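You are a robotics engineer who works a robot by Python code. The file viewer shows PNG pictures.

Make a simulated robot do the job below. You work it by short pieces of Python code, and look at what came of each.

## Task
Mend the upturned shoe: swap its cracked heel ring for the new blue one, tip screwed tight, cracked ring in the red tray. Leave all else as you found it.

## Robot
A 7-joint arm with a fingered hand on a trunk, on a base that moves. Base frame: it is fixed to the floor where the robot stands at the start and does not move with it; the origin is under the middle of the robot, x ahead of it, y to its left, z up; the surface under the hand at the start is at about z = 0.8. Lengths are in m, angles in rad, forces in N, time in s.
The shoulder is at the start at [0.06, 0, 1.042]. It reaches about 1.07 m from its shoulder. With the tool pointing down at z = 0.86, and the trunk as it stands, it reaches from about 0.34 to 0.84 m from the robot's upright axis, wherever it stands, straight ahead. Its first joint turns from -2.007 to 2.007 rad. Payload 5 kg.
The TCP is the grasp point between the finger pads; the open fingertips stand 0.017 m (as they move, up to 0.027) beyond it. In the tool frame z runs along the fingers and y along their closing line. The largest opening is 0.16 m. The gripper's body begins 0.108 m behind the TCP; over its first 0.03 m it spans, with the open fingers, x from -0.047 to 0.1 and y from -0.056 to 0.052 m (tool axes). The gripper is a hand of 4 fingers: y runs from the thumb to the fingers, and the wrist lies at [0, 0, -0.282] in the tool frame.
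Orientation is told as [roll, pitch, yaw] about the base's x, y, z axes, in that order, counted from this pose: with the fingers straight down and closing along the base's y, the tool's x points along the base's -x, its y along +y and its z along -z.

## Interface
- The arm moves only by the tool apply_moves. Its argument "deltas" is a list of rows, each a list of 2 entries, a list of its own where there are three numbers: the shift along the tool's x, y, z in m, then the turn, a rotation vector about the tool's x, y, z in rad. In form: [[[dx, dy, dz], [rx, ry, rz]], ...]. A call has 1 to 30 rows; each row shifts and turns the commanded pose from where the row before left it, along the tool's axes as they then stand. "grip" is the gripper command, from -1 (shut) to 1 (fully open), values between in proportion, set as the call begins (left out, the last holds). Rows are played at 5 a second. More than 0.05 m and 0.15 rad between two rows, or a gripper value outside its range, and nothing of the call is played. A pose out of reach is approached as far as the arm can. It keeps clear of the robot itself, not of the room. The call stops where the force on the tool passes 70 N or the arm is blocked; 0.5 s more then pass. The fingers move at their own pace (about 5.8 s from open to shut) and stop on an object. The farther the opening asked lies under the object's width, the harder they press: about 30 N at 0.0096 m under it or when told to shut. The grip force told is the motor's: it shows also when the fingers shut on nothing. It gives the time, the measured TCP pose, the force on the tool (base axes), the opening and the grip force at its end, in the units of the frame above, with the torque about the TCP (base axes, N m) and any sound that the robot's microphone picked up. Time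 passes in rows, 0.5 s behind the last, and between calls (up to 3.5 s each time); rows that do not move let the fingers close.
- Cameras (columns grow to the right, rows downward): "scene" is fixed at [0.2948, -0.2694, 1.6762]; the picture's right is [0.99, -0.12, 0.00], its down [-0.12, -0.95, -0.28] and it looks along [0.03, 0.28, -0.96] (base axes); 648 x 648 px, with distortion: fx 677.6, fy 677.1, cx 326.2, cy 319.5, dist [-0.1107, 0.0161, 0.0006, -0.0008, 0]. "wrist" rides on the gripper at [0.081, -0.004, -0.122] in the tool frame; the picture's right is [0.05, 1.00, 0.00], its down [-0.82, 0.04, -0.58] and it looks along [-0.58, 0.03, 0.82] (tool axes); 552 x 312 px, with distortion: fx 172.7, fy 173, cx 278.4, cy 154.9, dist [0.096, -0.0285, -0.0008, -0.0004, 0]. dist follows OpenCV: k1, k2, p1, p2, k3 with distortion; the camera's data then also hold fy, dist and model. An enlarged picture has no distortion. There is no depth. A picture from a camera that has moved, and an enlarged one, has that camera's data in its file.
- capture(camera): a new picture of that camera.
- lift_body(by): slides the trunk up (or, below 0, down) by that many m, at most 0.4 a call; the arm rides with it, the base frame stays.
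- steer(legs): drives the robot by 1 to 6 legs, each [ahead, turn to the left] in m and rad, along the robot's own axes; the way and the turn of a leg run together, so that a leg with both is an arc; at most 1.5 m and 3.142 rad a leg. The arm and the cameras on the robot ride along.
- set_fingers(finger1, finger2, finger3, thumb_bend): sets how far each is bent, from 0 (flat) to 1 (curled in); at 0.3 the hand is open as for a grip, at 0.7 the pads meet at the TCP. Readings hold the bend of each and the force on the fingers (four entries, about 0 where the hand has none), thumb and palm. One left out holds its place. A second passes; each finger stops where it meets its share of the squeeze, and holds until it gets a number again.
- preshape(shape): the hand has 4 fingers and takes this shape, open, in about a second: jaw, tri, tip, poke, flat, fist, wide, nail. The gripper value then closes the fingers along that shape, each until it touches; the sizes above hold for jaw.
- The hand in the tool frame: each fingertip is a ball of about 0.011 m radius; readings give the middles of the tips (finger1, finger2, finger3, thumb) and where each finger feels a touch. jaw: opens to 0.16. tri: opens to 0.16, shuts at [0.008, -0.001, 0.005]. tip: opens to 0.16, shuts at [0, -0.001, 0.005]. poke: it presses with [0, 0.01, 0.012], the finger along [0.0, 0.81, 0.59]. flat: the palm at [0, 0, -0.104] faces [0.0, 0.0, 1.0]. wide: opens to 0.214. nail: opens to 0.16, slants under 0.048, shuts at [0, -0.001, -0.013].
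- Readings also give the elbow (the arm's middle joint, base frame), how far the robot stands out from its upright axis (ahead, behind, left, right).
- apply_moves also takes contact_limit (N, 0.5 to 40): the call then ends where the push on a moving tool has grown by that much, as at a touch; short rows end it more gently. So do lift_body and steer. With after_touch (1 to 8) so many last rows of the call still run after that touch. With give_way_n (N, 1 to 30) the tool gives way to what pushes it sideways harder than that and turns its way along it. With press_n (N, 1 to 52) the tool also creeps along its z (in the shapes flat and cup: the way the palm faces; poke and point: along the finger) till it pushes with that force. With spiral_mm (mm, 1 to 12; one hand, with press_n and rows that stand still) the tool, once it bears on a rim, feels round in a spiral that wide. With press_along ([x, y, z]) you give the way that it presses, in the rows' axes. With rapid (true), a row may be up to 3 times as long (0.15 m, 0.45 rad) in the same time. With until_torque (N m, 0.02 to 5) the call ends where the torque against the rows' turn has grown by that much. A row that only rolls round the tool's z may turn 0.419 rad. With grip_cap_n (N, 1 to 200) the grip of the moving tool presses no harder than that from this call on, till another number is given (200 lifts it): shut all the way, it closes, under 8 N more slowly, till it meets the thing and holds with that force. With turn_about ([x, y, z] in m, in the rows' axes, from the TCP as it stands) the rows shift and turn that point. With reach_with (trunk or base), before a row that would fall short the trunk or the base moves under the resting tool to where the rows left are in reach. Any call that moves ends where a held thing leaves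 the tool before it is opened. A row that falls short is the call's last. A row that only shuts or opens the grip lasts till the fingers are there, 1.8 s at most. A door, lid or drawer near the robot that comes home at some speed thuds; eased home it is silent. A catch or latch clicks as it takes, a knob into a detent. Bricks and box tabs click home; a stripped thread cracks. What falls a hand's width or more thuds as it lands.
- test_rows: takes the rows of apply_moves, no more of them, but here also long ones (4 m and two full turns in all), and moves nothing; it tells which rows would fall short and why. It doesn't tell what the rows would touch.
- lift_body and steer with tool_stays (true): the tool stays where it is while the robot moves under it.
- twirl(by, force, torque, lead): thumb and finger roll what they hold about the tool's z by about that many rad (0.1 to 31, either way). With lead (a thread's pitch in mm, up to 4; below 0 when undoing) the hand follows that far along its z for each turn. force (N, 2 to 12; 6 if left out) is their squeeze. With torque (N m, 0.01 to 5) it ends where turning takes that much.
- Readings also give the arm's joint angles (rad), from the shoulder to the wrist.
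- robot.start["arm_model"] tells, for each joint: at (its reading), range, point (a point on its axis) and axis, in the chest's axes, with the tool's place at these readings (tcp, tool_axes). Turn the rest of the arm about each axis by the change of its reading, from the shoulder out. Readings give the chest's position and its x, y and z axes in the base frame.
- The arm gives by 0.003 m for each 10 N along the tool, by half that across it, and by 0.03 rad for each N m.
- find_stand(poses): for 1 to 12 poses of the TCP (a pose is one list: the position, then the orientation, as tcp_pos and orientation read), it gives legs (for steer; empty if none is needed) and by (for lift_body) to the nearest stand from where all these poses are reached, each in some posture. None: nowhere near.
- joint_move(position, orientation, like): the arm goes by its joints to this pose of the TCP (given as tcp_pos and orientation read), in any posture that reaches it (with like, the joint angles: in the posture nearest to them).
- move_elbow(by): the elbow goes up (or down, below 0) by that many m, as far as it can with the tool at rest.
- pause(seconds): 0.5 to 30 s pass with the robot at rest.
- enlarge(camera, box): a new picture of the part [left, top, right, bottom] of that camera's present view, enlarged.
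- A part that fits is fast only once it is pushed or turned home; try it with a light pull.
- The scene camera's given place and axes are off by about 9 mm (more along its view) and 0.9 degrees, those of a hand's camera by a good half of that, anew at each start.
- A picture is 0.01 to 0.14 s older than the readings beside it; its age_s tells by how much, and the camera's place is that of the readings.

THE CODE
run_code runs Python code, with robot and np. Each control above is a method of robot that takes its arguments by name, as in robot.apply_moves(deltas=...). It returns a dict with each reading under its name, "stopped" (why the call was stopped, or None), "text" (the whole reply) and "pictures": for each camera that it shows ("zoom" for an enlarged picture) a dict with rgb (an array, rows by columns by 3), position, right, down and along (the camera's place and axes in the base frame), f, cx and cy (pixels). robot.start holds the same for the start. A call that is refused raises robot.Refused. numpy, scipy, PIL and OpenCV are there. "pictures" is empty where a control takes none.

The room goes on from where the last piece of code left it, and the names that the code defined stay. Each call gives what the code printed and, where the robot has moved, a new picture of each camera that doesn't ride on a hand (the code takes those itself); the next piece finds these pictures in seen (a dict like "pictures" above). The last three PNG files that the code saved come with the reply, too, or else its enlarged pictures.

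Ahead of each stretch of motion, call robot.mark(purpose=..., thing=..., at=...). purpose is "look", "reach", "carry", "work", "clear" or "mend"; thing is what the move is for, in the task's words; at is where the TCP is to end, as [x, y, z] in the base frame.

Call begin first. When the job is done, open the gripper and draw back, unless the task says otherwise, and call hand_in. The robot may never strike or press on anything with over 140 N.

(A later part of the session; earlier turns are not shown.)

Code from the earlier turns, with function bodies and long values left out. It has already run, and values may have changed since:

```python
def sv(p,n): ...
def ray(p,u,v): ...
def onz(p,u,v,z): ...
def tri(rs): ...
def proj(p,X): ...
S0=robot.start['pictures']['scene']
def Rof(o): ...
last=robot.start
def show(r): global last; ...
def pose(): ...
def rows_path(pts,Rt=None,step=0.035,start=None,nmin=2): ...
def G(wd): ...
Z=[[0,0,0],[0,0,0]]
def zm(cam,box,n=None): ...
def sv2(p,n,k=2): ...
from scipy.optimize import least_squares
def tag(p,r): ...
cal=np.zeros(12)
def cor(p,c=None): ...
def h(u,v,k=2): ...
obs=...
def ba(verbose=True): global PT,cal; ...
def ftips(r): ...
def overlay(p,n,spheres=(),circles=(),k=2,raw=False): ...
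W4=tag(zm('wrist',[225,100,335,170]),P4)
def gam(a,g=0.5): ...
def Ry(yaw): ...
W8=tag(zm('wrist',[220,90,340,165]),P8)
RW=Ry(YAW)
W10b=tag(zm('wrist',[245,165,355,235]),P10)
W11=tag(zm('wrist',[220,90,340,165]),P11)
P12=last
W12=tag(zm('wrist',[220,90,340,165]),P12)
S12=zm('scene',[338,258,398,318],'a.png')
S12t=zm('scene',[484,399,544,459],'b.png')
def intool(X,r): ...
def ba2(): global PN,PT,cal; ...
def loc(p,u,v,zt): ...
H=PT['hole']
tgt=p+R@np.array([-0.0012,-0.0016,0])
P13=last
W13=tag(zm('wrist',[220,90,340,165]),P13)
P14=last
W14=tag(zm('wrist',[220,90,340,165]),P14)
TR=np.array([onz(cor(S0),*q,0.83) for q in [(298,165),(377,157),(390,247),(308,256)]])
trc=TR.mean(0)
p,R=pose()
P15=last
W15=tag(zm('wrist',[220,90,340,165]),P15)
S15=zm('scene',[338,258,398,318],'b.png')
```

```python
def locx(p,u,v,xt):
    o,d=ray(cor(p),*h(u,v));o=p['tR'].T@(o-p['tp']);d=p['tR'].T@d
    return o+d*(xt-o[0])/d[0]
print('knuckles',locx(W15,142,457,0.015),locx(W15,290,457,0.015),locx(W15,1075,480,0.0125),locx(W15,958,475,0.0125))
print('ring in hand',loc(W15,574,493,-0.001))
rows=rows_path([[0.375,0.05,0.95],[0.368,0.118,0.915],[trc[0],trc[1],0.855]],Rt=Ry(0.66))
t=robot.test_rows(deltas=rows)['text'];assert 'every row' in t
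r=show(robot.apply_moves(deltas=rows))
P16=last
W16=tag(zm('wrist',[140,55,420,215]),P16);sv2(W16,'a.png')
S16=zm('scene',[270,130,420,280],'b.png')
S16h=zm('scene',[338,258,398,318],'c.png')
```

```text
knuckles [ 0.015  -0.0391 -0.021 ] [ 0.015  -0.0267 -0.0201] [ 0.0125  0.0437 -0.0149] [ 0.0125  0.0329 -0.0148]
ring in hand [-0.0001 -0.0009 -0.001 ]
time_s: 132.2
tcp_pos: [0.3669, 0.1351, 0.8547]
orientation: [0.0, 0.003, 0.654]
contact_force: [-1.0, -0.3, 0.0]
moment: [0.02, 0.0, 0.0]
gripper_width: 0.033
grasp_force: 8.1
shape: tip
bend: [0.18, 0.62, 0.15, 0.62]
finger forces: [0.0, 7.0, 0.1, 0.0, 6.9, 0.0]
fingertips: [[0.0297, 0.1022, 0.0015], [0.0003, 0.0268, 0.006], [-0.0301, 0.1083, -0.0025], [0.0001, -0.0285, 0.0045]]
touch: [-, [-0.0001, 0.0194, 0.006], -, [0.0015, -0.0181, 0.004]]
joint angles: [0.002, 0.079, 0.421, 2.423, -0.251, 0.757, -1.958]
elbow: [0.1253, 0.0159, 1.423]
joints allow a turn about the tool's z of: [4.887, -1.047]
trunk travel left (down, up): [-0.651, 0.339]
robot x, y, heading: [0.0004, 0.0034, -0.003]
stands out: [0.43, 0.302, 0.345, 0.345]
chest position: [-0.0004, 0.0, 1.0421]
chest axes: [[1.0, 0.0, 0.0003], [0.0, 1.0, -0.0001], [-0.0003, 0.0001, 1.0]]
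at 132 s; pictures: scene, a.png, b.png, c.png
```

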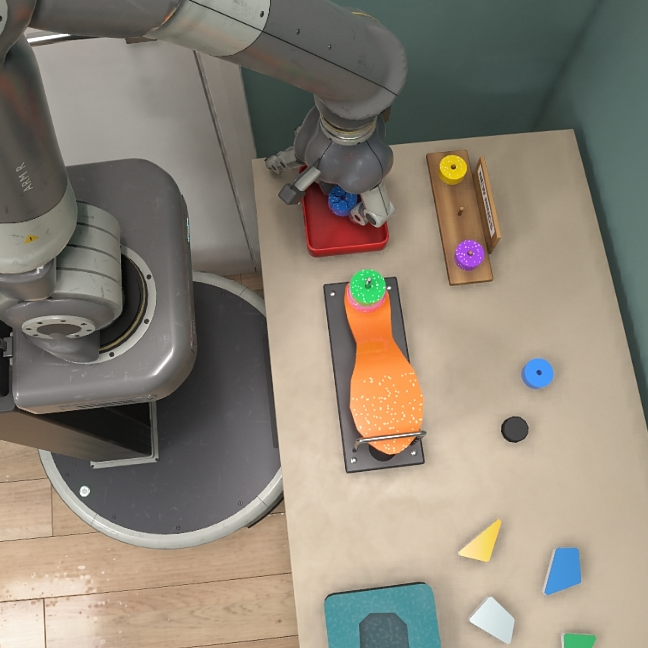

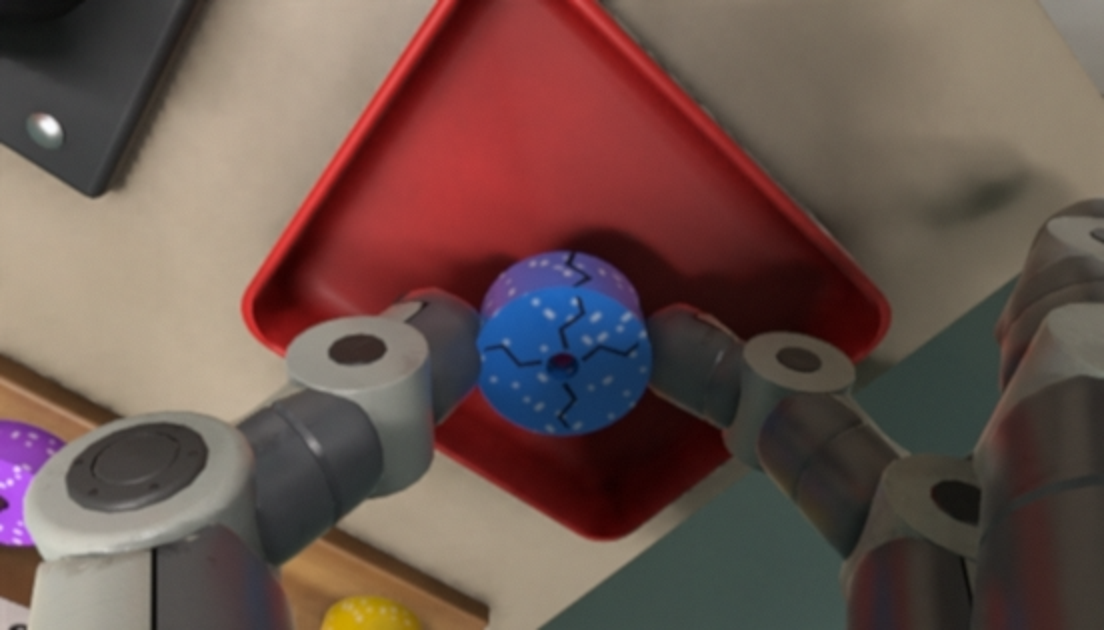

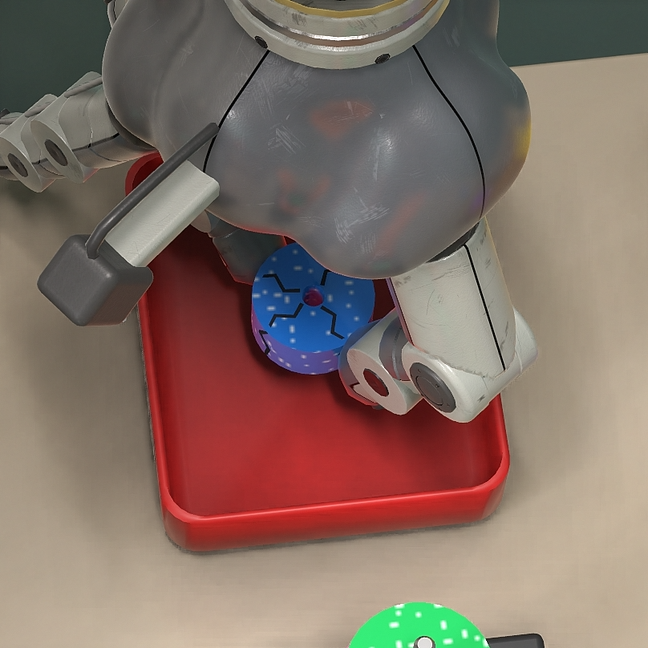

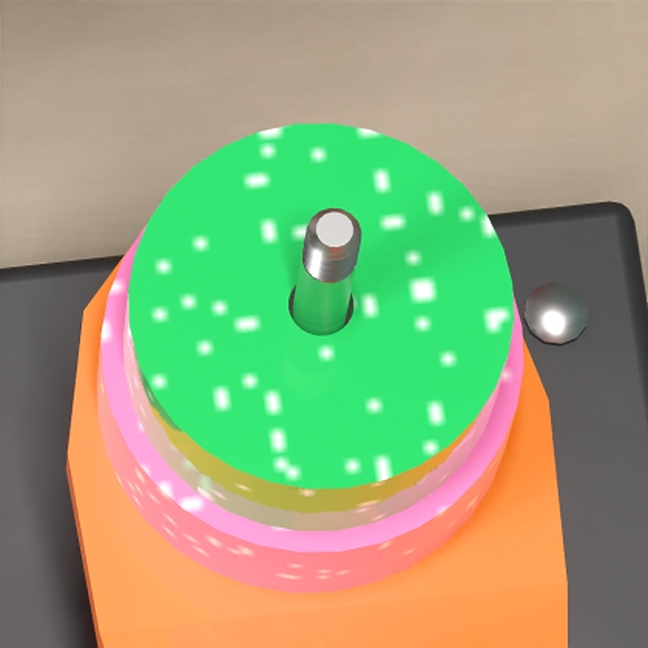

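```python
r=show(robot.apply_moves(deltas=[[[0,0,0.005],[0,0,0]]]*5+[[[0,0,0.002],[0,0,0]]]*6,contact_limit=2.5))
P17=last
W17=tag(zm('wrist',[140,55,420,215]),P17);sv2(W17,'a.png')
```

```text
time_s: 134.8
tcp_pos: [0.368, 0.1321, 0.8234]
orientation: [0.002, 0.001, 0.654]
contact_force: [1.1, 0.1, 1.1]
moment: [-0.01, 0.02, -0.01]
gripper_width: 0.0322
grasp_force: 7.3
shape: tip
bend: [0.19, 0.62, 0.16, 0.62]
finger forces: [0.0, 8.0, 0.0, 0.0, 7.2, 0.1]
fingertips: [[0.0301, 0.1017, 0.0021], [0.0003, 0.0268, 0.006], [-0.0301, 0.1074, -0.0012], [0.0001, -0.0285, 0.0045]]
touch: [-, [-0.0008, 0.02, 0.0082], -, [0.0005, -0.0173, 0.0037]]
joint angles: [-0.016, 0.161, 0.407, 2.443, -0.284, 0.644, -1.871]
elbow: [0.1581, 0.0209, 1.4198]
joints allow a turn about the tool's z of: [5.061, -1.745]
trunk travel left (down, up): [-0.651, 0.339]
robot x, y, heading: [0.0004, 0.0034, -0.003]
stands out: [0.431, 0.302, 0.345, 0.345]
chest position: [-0.0001, 0.0, 1.042]
chest axes: [[1.0, 0.0, 0.0], [0.0, 1.0, -0.0001], [0.0, 0.0001, 1.0]]
stopped in row 10: the force on the tool changed by as much as was asked; the commanded pose now lies on the row's line, as far along as the tool got
at 135 s; pictures: scene, a.png
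```

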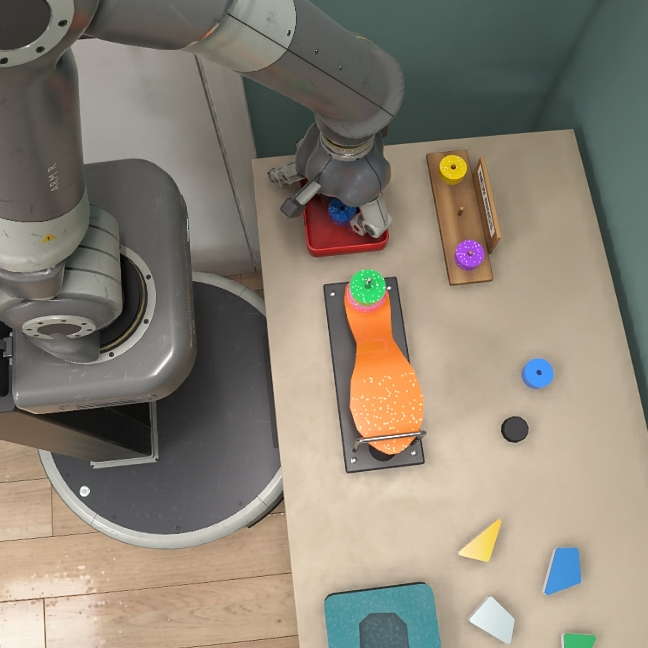

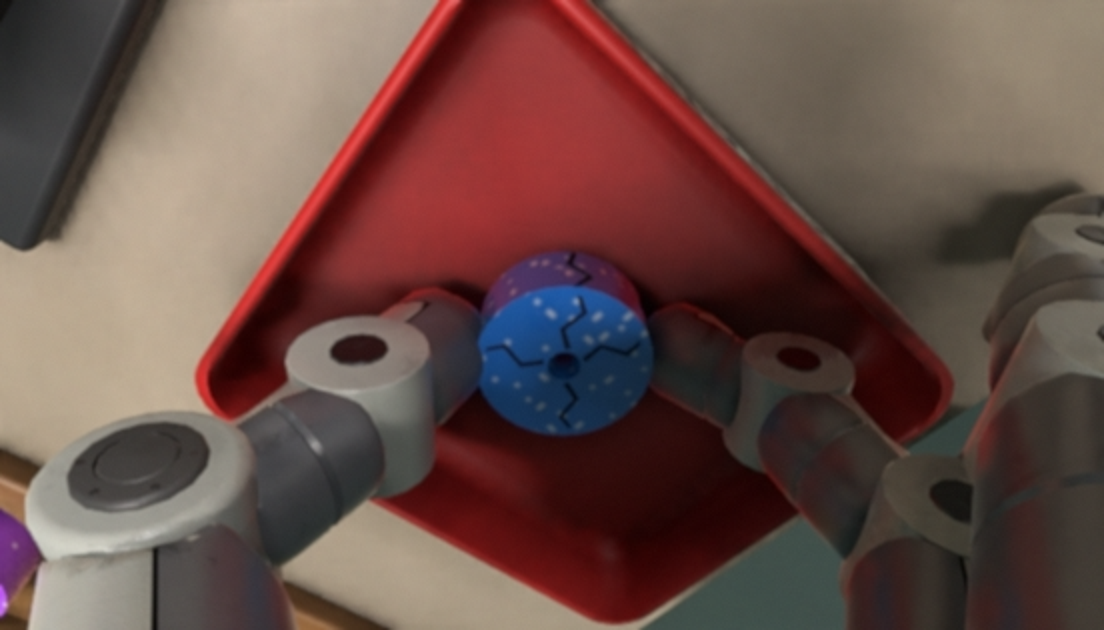

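```python
p,R=pose()
robot.mark(purpose='clear',thing='cracked heel ring',at=(p+[0,0,0.05]).tolist())
r=show(robot.apply_moves(deltas=[Z,Z,Z],grip=G(0.052)))
N=PT['new']
robot.mark(purpose='reach',thing='new blue ring',at=[N[0],N[1],0.8205])
p,R=pose()
rows=rows_path([p+[0,0,0.055],[0.405,0.105,0.95],[0.50,0.0,0.968],[0.578,-0.105,0.92],[N[0],N[1],0.848]],Rt=Ry(0.66))
t=robot.test_rows(deltas=rows)['text'];assert 'every row' in t
r=show(robot.apply_moves(deltas=rows))
P18=last
W18=tag(zm('wrist',[220,90,340,165]),P18);sv2(W18,'a.png')
```

```text
time_s: 136.7
tcp_pos: [0.3678, 0.1321, 0.8235]
orientation: [0.002, 0.001, 0.654]
contact_force: [0.3, -0.1, 1.4]
mean force: [0.26, -0.16, 0.57]
moment: [0.03, 0.03, 0.01]
gripper_width: 0.0532
grasp_force: 0.0
shape: tip
bend: [0.01, 0.56, 0.02, 0.57]
finger forces: [0.0, 0.8, 0.1, 0.0, 0.0, 0.0]
fingertips: [[0.0294, 0.1254, -0.0153], [-0.0001, 0.0384, 0.0055], [-0.0294, 0.124, -0.0146], [0.0003, -0.0386, 0.0047]]
touch: [-, [-0.0014, 0.0379, 0.0194], -, -]
joint angles: [-0.014, 0.161, 0.408, 2.443, -0.284, 0.646, -1.871]
elbow: [0.154, 0.0174, 1.4177]
joints allow a turn about the tool's z of: [5.061, -1.745]
trunk travel left (down, up): [-0.651, 0.339]
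robot x, y, heading: [0.0004, 0.0034, -0.003]
stands out: [0.433, 0.302, 0.345, 0.345]
chest position: [-0.0001, 0.0, 1.0421]
chest axes: [[1.0, 0.0, 0.0], [0.0, 1.0, -0.0001], [0.0, 0.0001, 1.0]]
time_s: 141.0
tcp_pos: [0.5884, -0.1213, 0.8462]
orientation: [0.002, 0.003, 0.654]
contact_force: [0.3, -0.1, -0.4]
moment: [0.0, 0.0, 0.0]
gripper_width: 0.0507
grasp_force: 0.0
shape: tip
bend: [0.01, 0.57, 0.02, 0.57]
finger forces: [0.0, 0.0, 0.1, 0.0, 0.1, 0.0]
fingertips: [[0.0294, 0.1254, -0.0153], [-0.0005, 0.0366, 0.0074], [-0.0295, 0.1243, -0.0144], [0.0003, -0.0386, 0.0047]]
joint angles: [0.332, 0.513, 0.131, 1.791, -0.351, 0.99, -2.646]
elbow: [0.2717, -0.0665, 1.359]
joints allow a turn about the tool's z of: [6.283, -0.698]
trunk travel left (down, up): [-0.651, 0.339]
robot x, y, heading: [0.0004, 0.0034, -0.003]
stands out: [0.654, 0.302, 0.345, 0.345]
chest position: [-0.0002, 0.0, 1.0421]
chest axes: [[1.0, 0.0, 0.0001], [0.0, 1.0, -0.0001], [-0.0001, 0.0001, 1.0]]
at 141 s; pictures: scene, a.png
```

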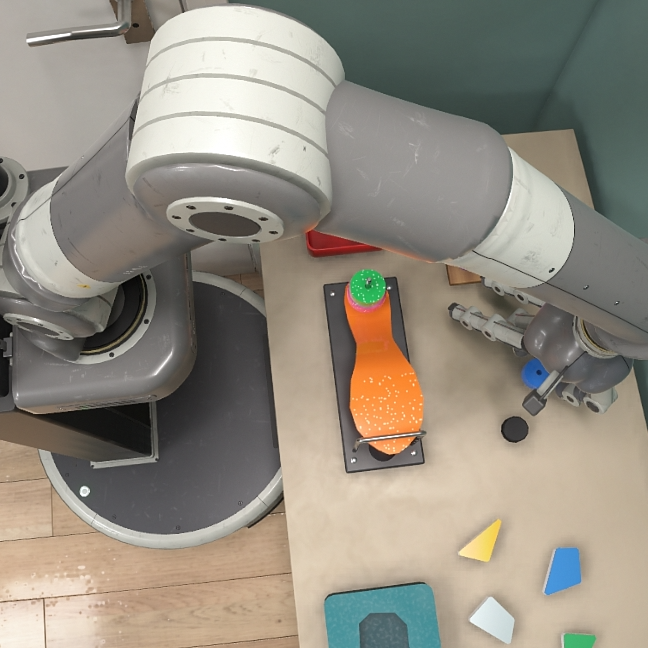

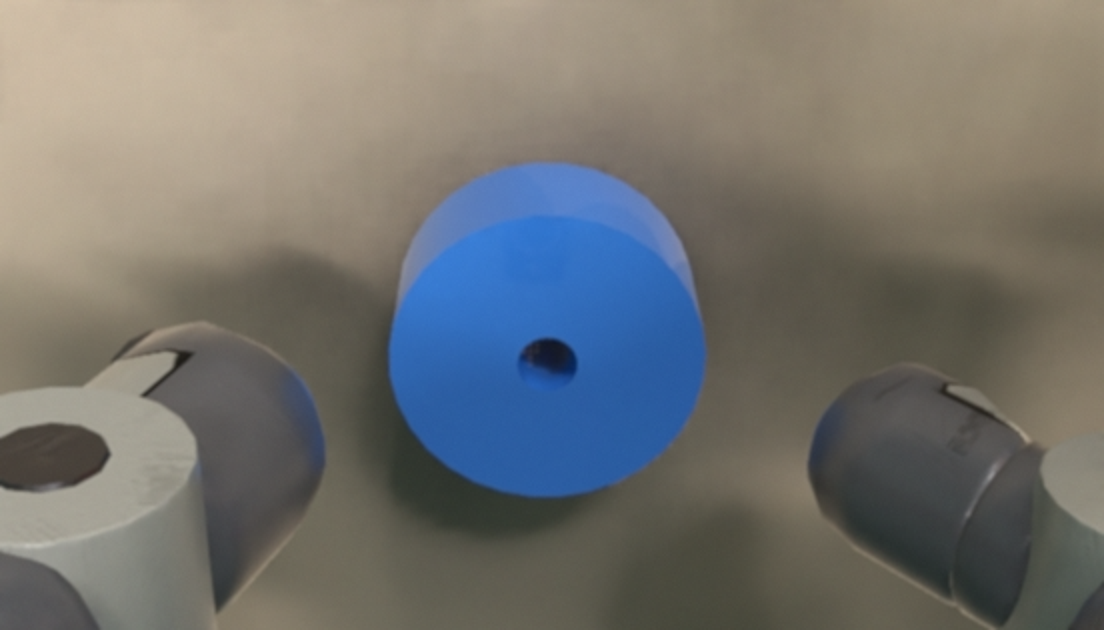

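```python
import inspect
obs['new'].append((W18,*h(548,364)))
obs['hole'].append((W13,*h(587,493)));obs['rod'].append((W13,*h(589,544)))
obs['riv1'].append((W13,*h(853,64)))
def ba2():
    global cal,PT,PN
    names=list(obs)
    keys=sorted({tuple(p['tp']) for n in names for p,u,v in obs[n] if 'tp' in p})
    x0=np.r_[cal,np.concatenate([tri([ray(cor(p),u,v) for p,u,v in obs[n]])[0] for n in names]),np.zeros(6*len(keys))]
    k0=12+3*len(names)
    raw={n:[ray(p,u,v) for p,u,v in obs[n]] for n in names}
    def res(x):
        c=x[:12];r=list(c/np.r_[[.006]*3,[.01]*3,[.003]*3,[.006]*3])
        N={k:x[k0+6*i:k0+6*i+6] for i,k in enumerate(keys)}
        for k in keys: r+=list(N[k]/np.r_[[.0007]*3,[.002]*3])
        P={n:x[12+3*i:15+3*i] for i,n in enumerate(names)}
        for n in names:
            X=P[n]
            for (p,u,v),(o,d) in zip(obs[n],raw[n]):
                if 'tp' in p:
                    e=N[tuple(p['tp'])]
                    o=o+p['tR']@c[6:9]+e[:3]+np.cross(e[3:],o-p['tp']);d=d+np.cross(p['tR']@c[9:]+e[3:],d)
                else: o=o+c[:3];d=d+np.cross(c[3:6],d)
                r+=list(np.cross(X-o,d)/(0.0001+(0.001 if 'tp' in p else 0.0003)*np.linalg.norm(X-o)))
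        def it(X,p):
            e=N[tuple(p['tp'])];return p['tR'].T@(X-p['tp']-e[:3])
        a=it((P['tn']+P['tf'])/2,W4);r+=[a[0]/0.0008,(a[1]+0.0019)/0.0007]
        a=it(P['tipT'],W11);r+=[(a[2]-0.0052)/0.0007,(a[1]-0.0004)/0.0007,(P['new'][2]-P['tipT'][2]-0.002)/0.0005]
        a=it(P['hole'],W13);r+=[a[0]/0.0008,(a[1]-0.0018)/0.0007]
        return np.array(r)
    s=least_squares(res,x0,x_scale=0.001);cal=s.x[:12]
    C=np.sqrt(np.diag(np.linalg.inv(s.jac.T@s.jac)))
    PT={n:s.x[12+3*i:15+3*i] for i,n in enumerate(names)}
    print('cal',cal,'\nsd',C[:12],'cost',s.cost)
    for i,n in enumerate(names): print(n,PT[n],C[12+3*i:15+3*i])
    for i,k in enumerate(keys): print(np.array(k),s.x[k0+6*i:k0+6*i+6])
ba2()
def ringfit(p,pts,r=0.019):
    def res(x): return [np.linalg.norm(loc(p,u,v,x[2])[:2]-x[:2])-r for u,v in pts]
    return least_squares(res,[0,0,0.01],x_scale=0.001,xtol=1e-12,ftol=1e-14,gtol=1e-14).x
print(loc(W18,548,364,P18['tcp_pos'][2]-PT['new'][2]),intool(PT['new'],P18),ringfit(W18,[(389,357),(706,357),(548,215),(548,497)]))
print(loc(W15,574,493,P13['tcp_pos'][2]-PT['hole'][2]),ringfit(W13,[(400,485),(775,485),(595,324)]),intool(PT['hole'],P13))
```

```text
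cal [ 0.005   0.0093 -0.0082 -0.0117  0.0039  0.0035  0.0005 -0.0047 -0.0028 -0.006  -0.0043  0.0013] 
sd [0.0027 0.0028 0.0022 0.0033 0.0031 0.0029 0.001  0.0007 0.0013 0.003  0.0027 0.0031] cost 23.986624737279744
riv1 [0.3393 0.0165 0.8119] [0.0007 0.0008 0.0024]
riv2 [0.416  0.0172 0.8096] [0.0008 0.0009 0.0028]
riv3 [ 0.339  -0.2033  0.8103] [0.0008 0.0008 0.0016]
pur [0.5276 0.0467 0.8284] [0.0008 0.0009 0.0016]
yel [0.5273 0.1764 0.8284] [0.0012 0.0016 0.0027]
new [ 0.5911 -0.1225  0.8157] [0.0008 0.0009 0.001 ]
rk1 [0.4984 0.2124 0.8062] [0.0013 0.0019 0.0031]
rk3 [0.5558 0.0125 0.8107] [0.0008 0.0009 0.0016]
rk4 [0.497  0.0126 0.8094] [0.0008 0.0008 0.0016]
tn [ 0.3628 -0.0074  0.9282] [0.0006 0.0005 0.0018]
tf [ 0.3932 -0.0072  0.927 ] [0.0006 0.0005 0.0016]
tb [ 0.3615 -0.0072  0.9138] [0.0006 0.0005 0.0019]
hole [ 0.3782 -0.0064  0.912 ] [0.0006 0.0006 0.002 ]
rod [ 0.378  -0.0069  0.9218] [0.0007 0.0008 0.0021]
tipT [ 0.5484 -0.1901  0.8139] [0.0009 0.0009 0.0009]
[ 0.3763 -0.0054  0.9458] [-0.0008 -0.001  -0.0004 -0.0011  0.0008  0.0004]
[ 0.3773 -0.0065  0.9288] [ 0.0005  0.0007  0.0004  0.0001 -0.0001 -0.0001]
[ 0.3782 -0.0063  0.9289] [-0.0001 -0.     -0.0001 -0.      0.     -0.0001]
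[ 0.3785 -0.0055  0.9599] [ 0.0004  0.0003 -0.0001 -0.0005 -0.0001  0.    ]
[ 0.3801 -0.0076  0.9114] [-0.0008  0.0005  0.      0.0008  0.0002 -0.0003]
[ 0.3803 -0.0061  0.9719] [ 0.0005 -0.0002  0.0001 -0.0001 -0.0003 -0.    ]
[ 0.405  -0.0083  1.0499] [ 0.     -0.0002  0.0001  0.0017 -0.0011  0.0004]
[ 0.5456 -0.0005  1.0937] [-0.0001 -0.0001  0.     -0.0004  0.0003 -0.0004]
[ 0.549  -0.1906  0.8195] [-0.0002  0.0001 -0.      0.      0.      0.0001]
[ 0.5491 -0.1906  0.8194] [-0.0002 -0.0003 -0.0003 -0.0001 -0.      0.    ]
[ 0.5884 -0.1213  0.8462] [ 0.0006  0.0001  0.0003  0.     -0.0002 -0.    ]
[-0.0006 -0.0024  0.0305] [-0.0015 -0.0027  0.0305] [-0.0008 -0.0024  0.0306]
[-0.0011 -0.0004 -0.0006] [ 0.001   0.0011 -0.0016] [ 0.0006  0.0021 -0.0006]
at 141 s; pictures: none, as the robot has not moved
```

```python
rows=[[[-0.0002,-0.0005,0.005],[0,0,0]]]*4+[[[0,0,0.003],[0,0,0]]]+[[[0,0,0.0015],[0,0,0]]]*4
r=show(robot.apply_moves(deltas=rows,contact_limit=2.5))
P19=last
W19=tag(zm('wrist',[220,100,340,175]),P19);sv2(W19,'a.png')
```

```text
time_s: 143.6
tcp_pos: [0.5922, -0.1255, 0.8176]
orientation: [0.0, 0.002, 0.661]
contact_force: [-0.7, -1.8, 0.5]
moment: [0.03, 0.01, 0.02]
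gripper_width: 0.051
grasp_force: 0.2
shape: tip
bend: [0.01, 0.57, 0.02, 0.57]
finger forces: [0.1, 0.6, 0.0, 0.1, 0.0, 0.0]
fingertips: [[0.0294, 0.1254, -0.0153], [-0.0002, 0.0362, 0.0062], [-0.0295, 0.1243, -0.0144], [0.0003, -0.0386, 0.0047]]
touch: [-, [-0.0033, 0.0367, 0.0185], -, -]
joint angles: [0.333, 0.565, 0.131, 1.789, -0.346, 0.929, -2.63]
elbow: [0.2889, -0.0754, 1.348]
joints allow a turn about the tool's z of: [6.283, -0.698]
trunk travel left (down, up): [-0.651, 0.339]
robot x, y, heading: [0.0004, 0.0034, -0.003]
stands out: [0.658, 0.302, 0.345, 0.345]
chest position: [-0.0001, -0.0001, 1.0421]
chest axes: [[1.0, 0.0, 0.0], [0.0, 1.0, 0.0], [0.0, 0.0, 1.0]]
stopped in row 9: the force on the tool changed by as much as was asked; the commanded pose now lies on the row's line, as far along as the tool got
at 144 s; pictures: scene, a.png
```

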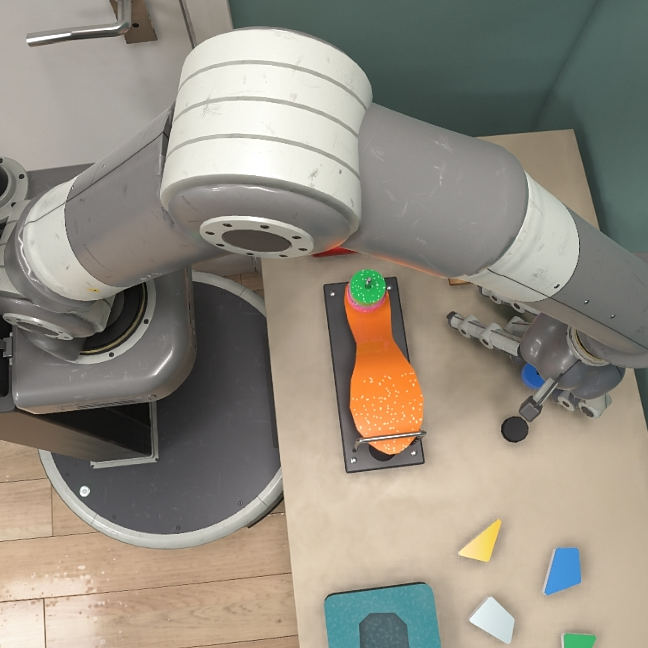

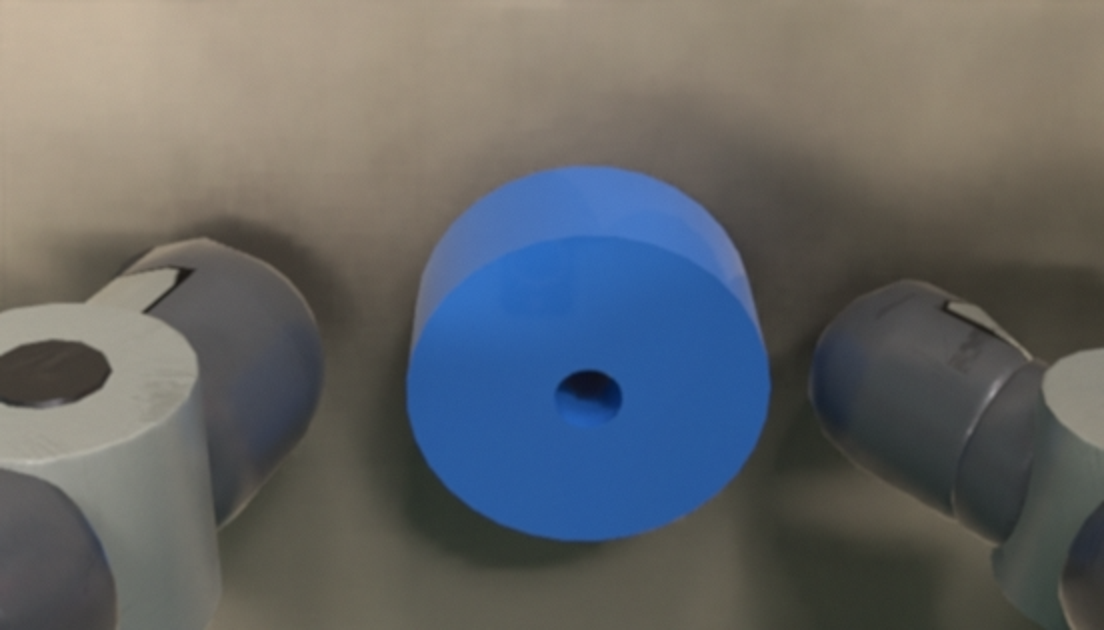

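```python
c=ringfit(W19,[(406,388),(771,388),(592,236),(585,541)]);print(c)
r=show(robot.apply_moves(deltas=[[[float(np.clip(c[0],-.0015,.0015)),0.001,-0.0003],[0,0,0]]]+[Z]*4,grip=-1,grip_cap_n=8))
P20=last
W20=tag(zm('wrist',[220,100,340,175]),P20);sv2(W20,'a.png')
```

```text
[-0.0011  0.0028  0.0011]
time_s: 145.1
tcp_pos: [0.5916, -0.1238, 0.8176]
orientation: [-0.001, 0.002, 0.661]
contact_force: [-0.2, -0.4, -0.6]
mean force: [0.14, -0.06, 0.12]
moment: [0.01, -0.04, 0.02]
gripper_width: 0.0344
grasp_force: 8.0
shape: tip
bend: [0.11, 0.62, 0.1, 0.61]
finger forces: [0.1, 6.6, 0.0, 0.0, 6.8, 0.0]
fingertips: [[0.0307, 0.1121, -0.0045], [-0.0002, 0.0266, 0.006], [-0.0301, 0.1148, -0.0073], [-0.0004, -0.0294, 0.0041]]
touch: [-, [0.0012, 0.0189, 0.0063], -, [-0.0024, -0.0195, 0.0039]]
joint angles: [0.332, 0.564, 0.133, 1.791, -0.346, 0.929, -2.627]
elbow: [0.2901, -0.0727, 1.3461]
joints allow a turn about the tool's z of: [6.283, -0.698]
trunk travel left (down, up): [-0.651, 0.339]
robot x, y, heading: [0.0004, 0.0034, -0.003]
stands out: [0.655, 0.302, 0.345, 0.345]
chest position: [-0.0, -0.0001, 1.0421]
chest axes: [[1.0, 0.0, -0.0001], [0.0, 1.0, 0.0], [0.0001, 0.0, 1.0]]
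at 145 s; pictures: scene, a.png
```

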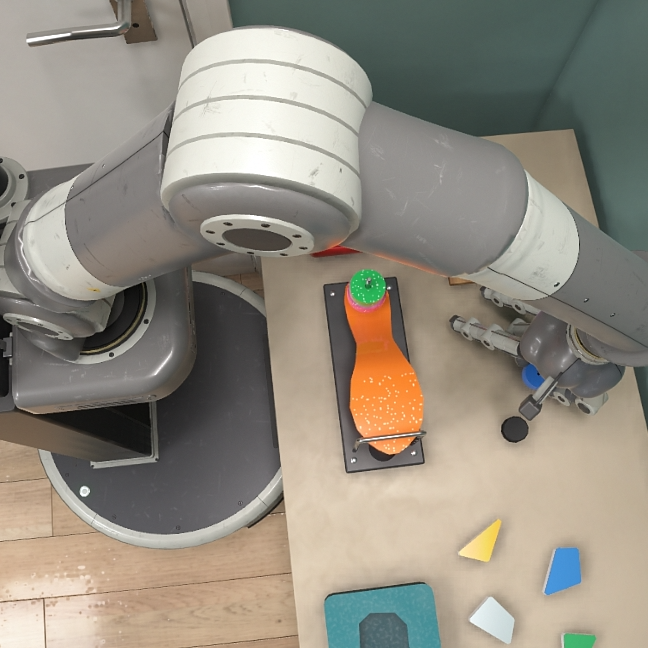

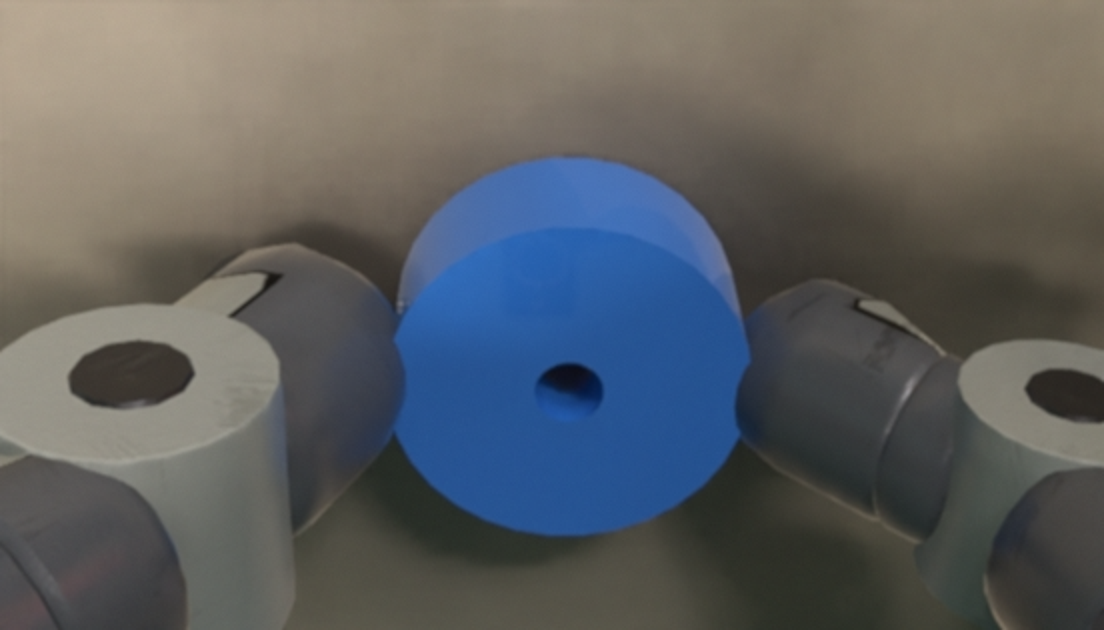

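```python
ROD=np.array([0.378,-0.0069,0.9218])
robot.mark(purpose='carry',thing='new blue ring',at=[0.378,-0.0069,0.9135])
p,R=pose()
rows=rows_path([p+[0,0,0.04],[0.555,-0.10,0.945],[0.46,-0.05,0.982],[0.39,-0.012,0.975],[ROD[0],ROD[1],0.948]],Rt=RW)
t=robot.test_rows(deltas=rows)['text'];assert 'every row' in t
r=show(robot.apply_moves(deltas=rows))
P21=last
W21=tag(zm('wrist',[215,95,355,175]),P21);sv2(W21,'a.png')
S21=zm('scene',[338,258,398,318],'b.png')
```

```text
time_s: 148.3
tcp_pos: [0.3789, -0.0051, 0.9488]
orientation: [-0.005, 0.0, 0.723]
contact_force: [-0.2, 0.1, -0.3]
moment: [0.02, 0.0, 0.0]
gripper_width: 0.034
grasp_force: 7.8
shape: tip
bend: [0.17, 0.62, 0.27, 0.61]
finger forces: [0.1, 6.7, 0.2, 0.0, 6.7, 0.0]
fingertips: [[0.0304, 0.1056, 0.0], [-0.0002, 0.0266, 0.006], [-0.0303, 0.0948, 0.0034], [-0.0004, -0.0294, 0.0041]]
touch: [-, [0.0005, 0.0195, 0.0062], -, [-0.002, -0.019, 0.0036]]
joint angles: [0.262, -0.164, 0.234, 2.358, -0.255, 1.103, -2.649]
elbow: [0.036, 0.0134, 1.4295]
joints allow a turn about the tool's z of: [5.934, -0.349]
trunk travel left (down, up): [-0.651, 0.339]
robot x, y, heading: [0.0004, 0.0034, -0.003]
stands out: [0.446, 0.302, 0.345, 0.345]
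chest position: [-0.0001, -0.0001, 1.0421]
chest axes: [[1.0, 0.0, 0.0], [0.0, 1.0, 0.0], [0.0, 0.0, 1.0]]
at 148 s; pictures: scene, a.png, b.png
```

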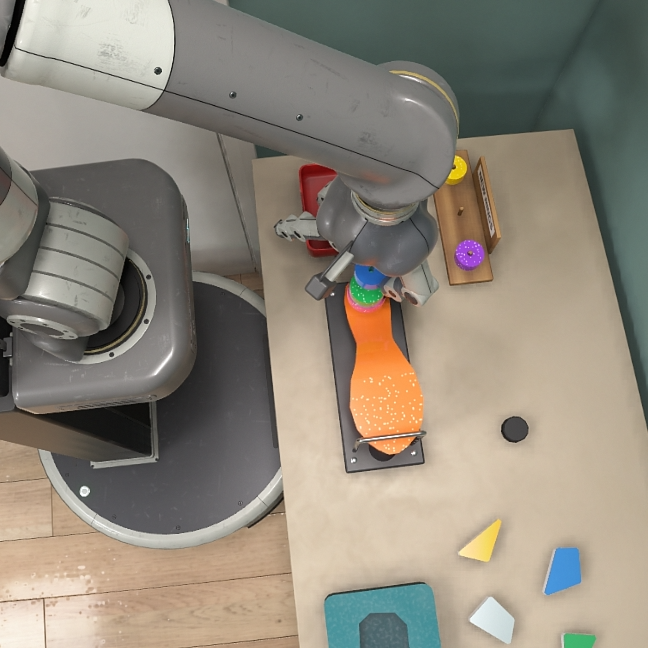

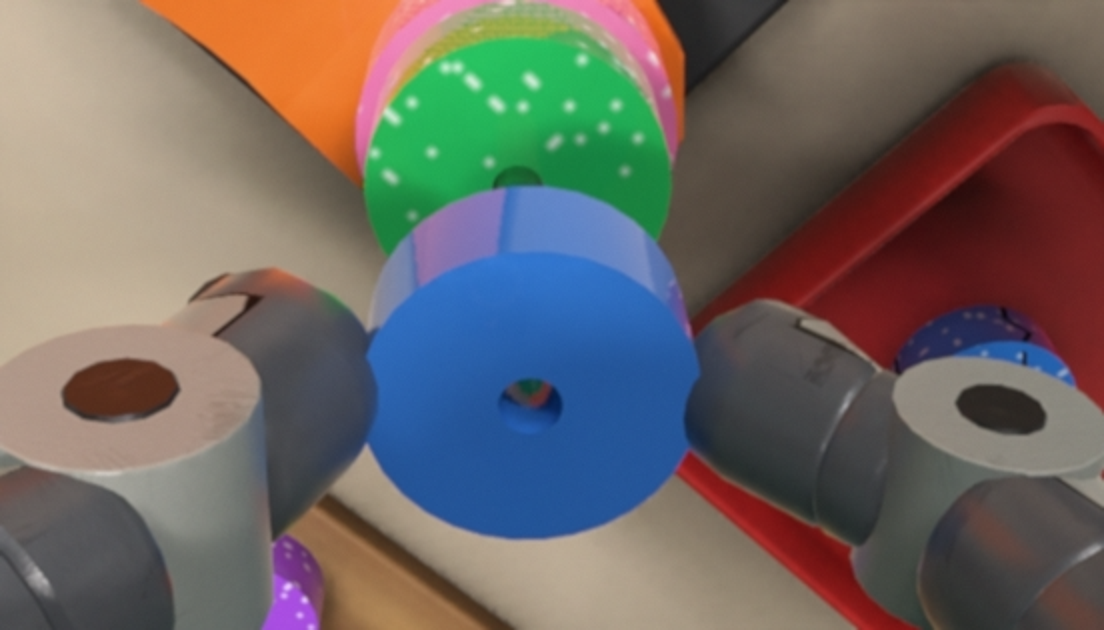

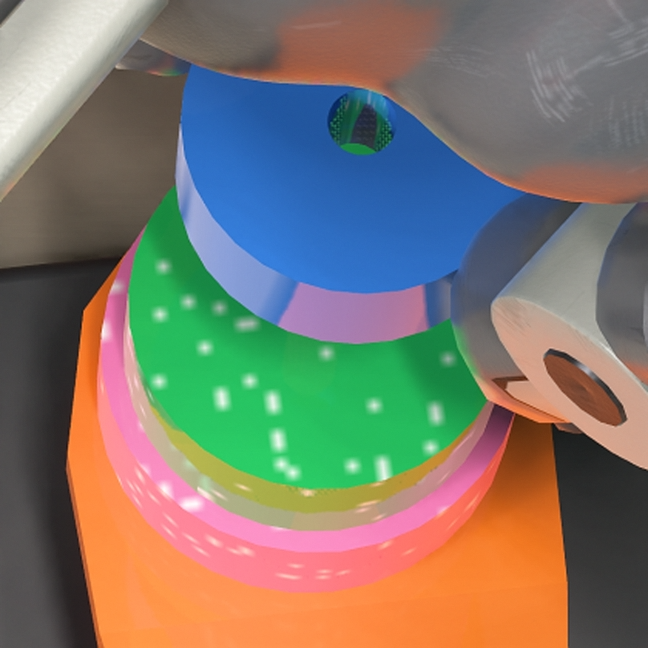

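```python
p,R=pose()
ring_t=loc(W21,530.5,406,0.0011)
print('ring in tool',ring_t,ringfit(W21,[(366,380),(699,385),(535,252),(527,539)]))
zg=0.896
g=ringfit(W21,[(364,185),(672,182),(520,38)],0.0215);print('green',g,p[2]-zg)
gt=(loc(W21,364,185,p[2]-zg)+loc(W21,672,182,p[2]-zg))/2;print(gt,loc(W21,520,38,p[2]-zg)-[0.0215,0,0],loc(W21,518,166,p[2]-zg)-[0.0036,0,0])
ringw=p+R@ring_t; gw=p+R@(loc(W21,518,166,p[2]-zg)-[0.0036,0,0]);print('wrist: ring-rod',ringw-gw)
a=onz(cor(S21),361.5,122,ringw[2]);b=onz(cor(S16h),333,229,ROD[2]);b2=onz(cor(S16h),321,305,zg)
print('scene: ring-rod',a-b,a-b2)
print('old ring after lift',onz(cor(S15),353,130,P15['tcp_pos'][2]+0.0006)-b)
```

```text
ring in tool [-0.001   0.0002  0.0011] [-0.0023  0.0005  0.0032]
green [ 0.002  -0.0005  0.0518] 0.05279999999999996
[ 0.0027 -0.0006  0.0528] [ 0.0016 -0.0015  0.0528] [ 0.0017 -0.0007  0.0528]
wrist: ring-rod [0.0013 0.0027 0.0517]
scene: ring-rod [0.0019 0.0026 0.0259] [0.0017 0.0026 0.0517]
old ring after lift [ 0.0002 -0.0002  0.0317]
at 148 s; pictures: none, as the robot has not moved
```

```python
p,R=pose()
r=show(robot.apply_moves(deltas=rows_path([p+[-0.0016,-0.0025,-0.0055]],Rt=RW,step=0.005)))
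P22=last
W22=tag(zm('wrist',[215,95,355,175]),P22);sv2(W22,'a.png')
S22=zm('scene',[338,258,398,318])
zt=last['tcp_pos'][2]-0.0011
overlay(S22,'b.png',[],[([b[0],b[1],zt],0.019),([b[0],b[1],zt],0.0036),([b[0],b[1],zt-0.016],0.019)],k=2)
```

```text
time_s: 149.1
tcp_pos: [0.3773, -0.0071, 0.943]
orientation: [0.002, 0.003, 0.717]
contact_force: [-0.4, 0.0, -1.2]
moment: [-0.01, -0.07, 0.0]
gripper_width: 0.034
grasp_force: 8.2
shape: tip
bend: [0.17, 0.62, 0.27, 0.61]
finger forces: [0.0, 6.7, 0.0, 0.0, 6.6, 0.1]
fingertips: [[0.0304, 0.1056, 0.0], [-0.0002, 0.0266, 0.006], [-0.0303, 0.0948, 0.0034], [-0.0004, -0.0294, 0.0041]]
touch: [-, [0.0005, 0.0193, 0.0051], -, [-0.0028, -0.0188, 0.0037]]
joint angles: [0.267, -0.155, 0.227, 2.365, -0.253, 1.091, -2.649]
elbow: [0.0429, 0.0131, 1.43]
joints allow a turn about the tool's z of: [5.934, -0.349]
trunk travel left (down, up): [-0.651, 0.339]
robot x, y, heading: [0.0004, 0.0034, -0.003]
stands out: [0.444, 0.302, 0.345, 0.345]
chest position: [-0.0001, -0.0001, 1.0421]
chest axes: [[1.0, 0.0, 0.0], [0.0, 1.0, 0.0], [0.0, 0.0, 1.0]]
at 149 s; pictures: scene, a.png, b.png
```

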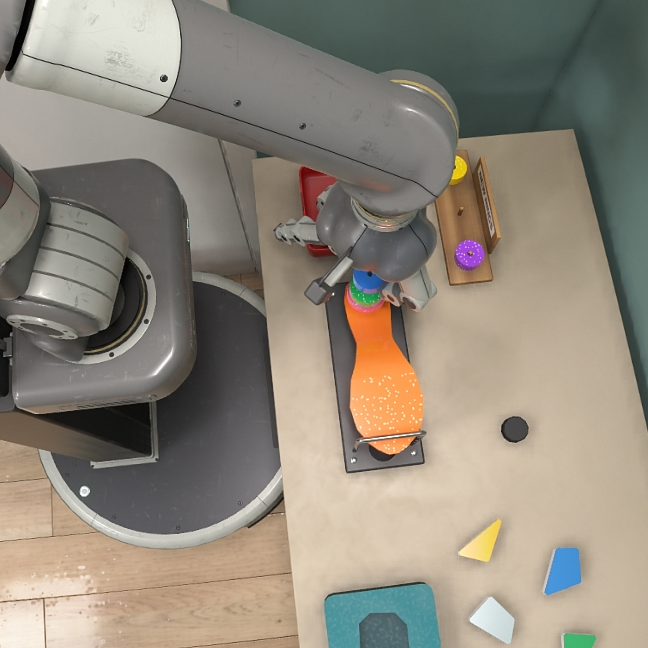

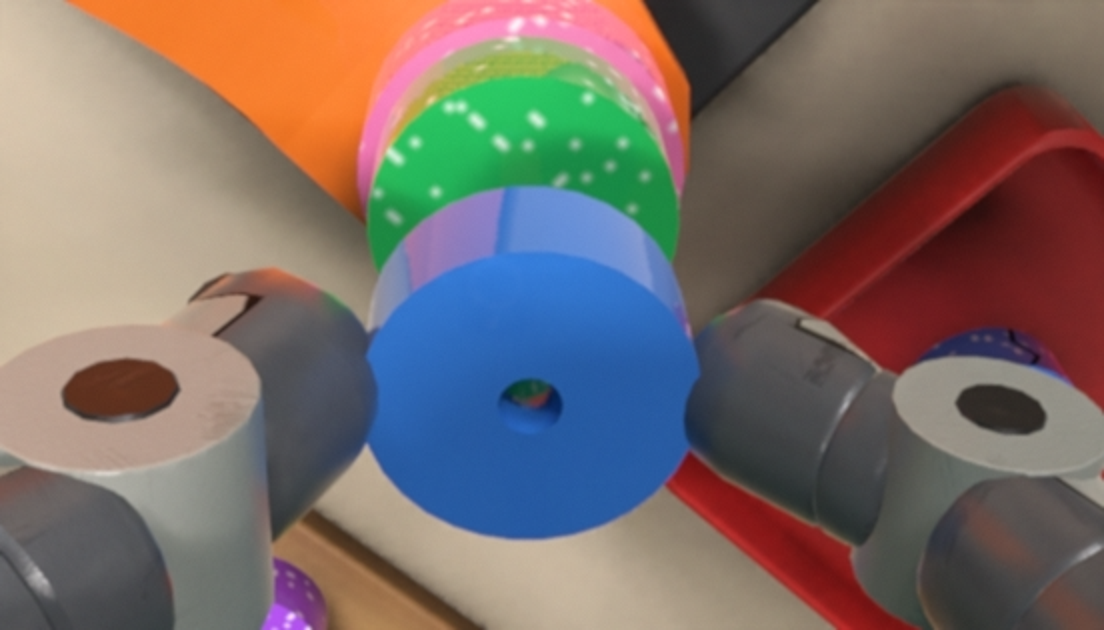

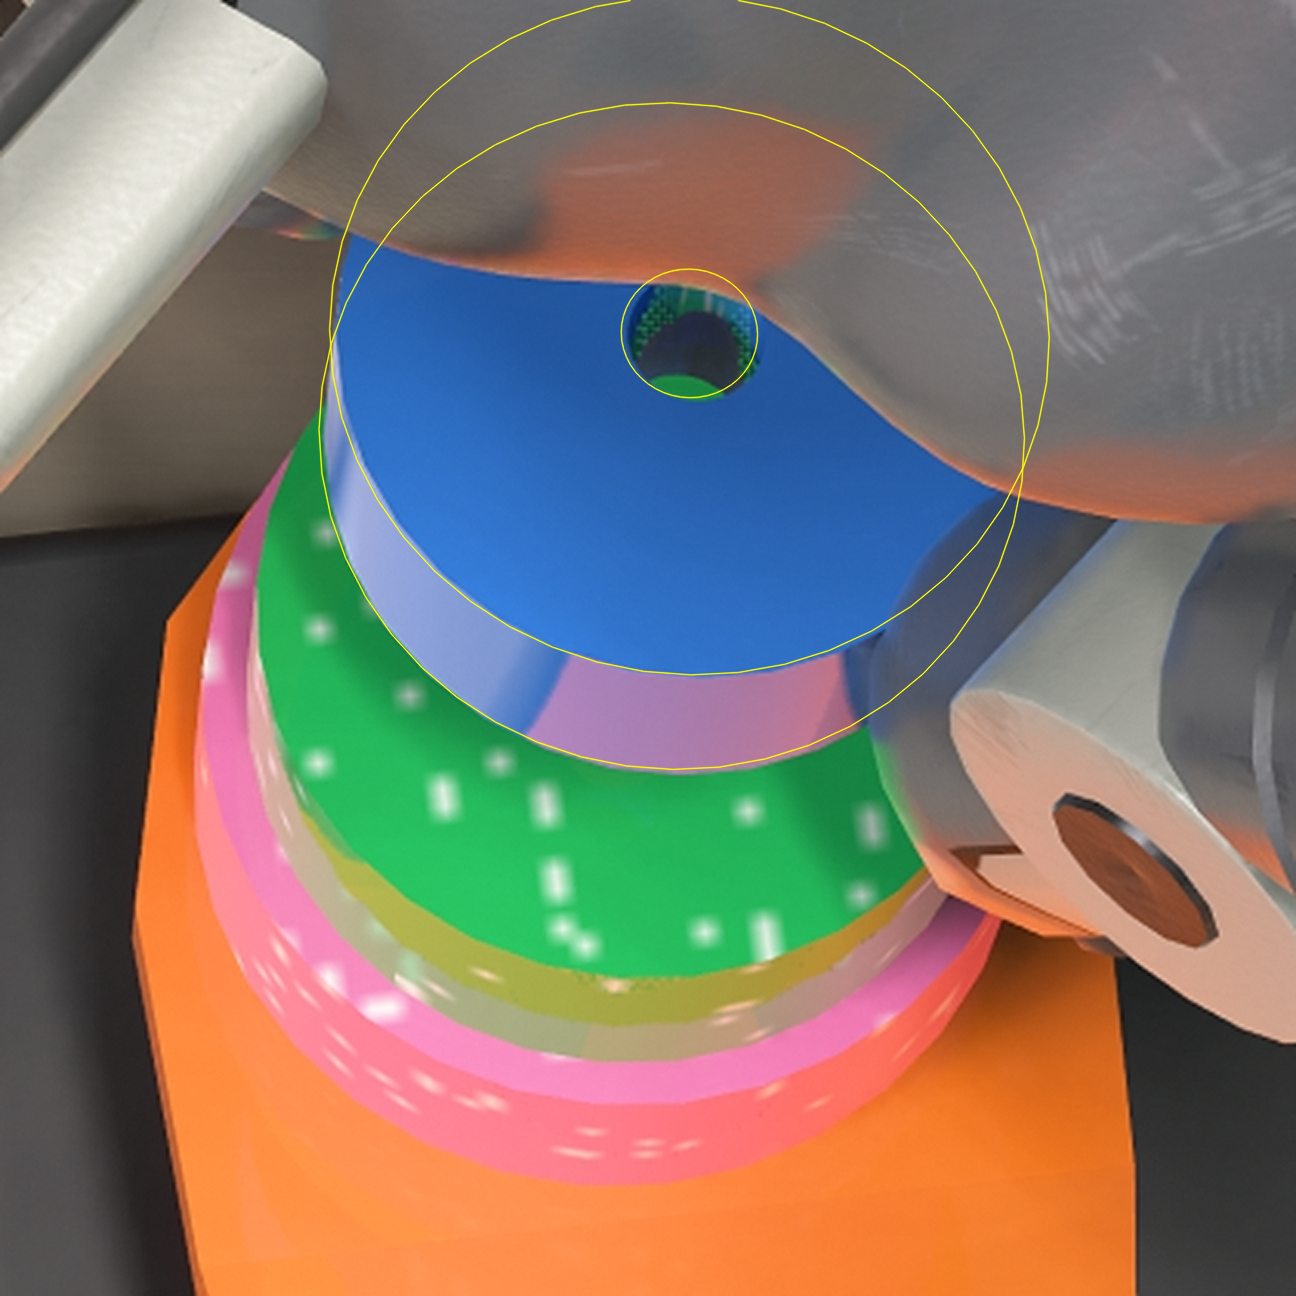

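```python
p,R=pose()
d=lambda v:[(R.T@np.array(v)).tolist(),[0,0,0]]
rows=[d([0,0,-0.002])]*4+[d([0,0,-0.004])]*4+[d([0,0,-0.002])]*5
r=show(robot.apply_moves(deltas=rows,contact_limit=4))
P23=last
W23=tag(zm('wrist',[215,95,355,175]),P23);sv2(W23,'a.png')
S23=zm('scene',[338,258,398,318],'b.png')
```

```text
time_s: 151.0
tcp_pos: [0.3788, -0.0068, 0.9322]
orientation: [0.002, 0.003, 0.717]
contact_force: [0.3, 0.1, 2.8]
moment: [0.02, 0.0, 0.02]
gripper_width: 0.034
grasp_force: 7.9
shape: tip
bend: [0.17, 0.62, 0.27, 0.61]
finger forces: [0.1, 7.4, 0.0, 0.0, 7.2, 0.0]
fingertips: [[0.0304, 0.1056, 0.0], [-0.0002, 0.0266, 0.006], [-0.0303, 0.0948, 0.0034], [-0.0004, -0.0294, 0.0041]]
touch: [-, [0.0006, 0.0194, 0.006], -, [-0.0027, -0.0188, 0.0032]]
joint angles: [0.264, -0.129, 0.229, 2.382, -0.243, 1.04, -2.627]
elbow: [0.0512, 0.0104, 1.4281]
joints allow a turn about the tool's z of: [5.934, -0.349]
trunk travel left (down, up): [-0.651, 0.339]
robot x, y, heading: [0.0004, 0.0034, -0.003]
stands out: [0.445, 0.302, 0.345, 0.345]
chest position: [-0.0002, 0.0, 1.042]
chest axes: [[1.0, 0.0, 0.0001], [0.0, 1.0, -0.0001], [-0.0001, 0.0001, 1.0]]
stopped in row 7: the force on the tool changed by as much as was asked; the commanded pose now lies on the row's line, as far along as the tool got
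at 151 s; pictures: scene, a.png, b.png
```

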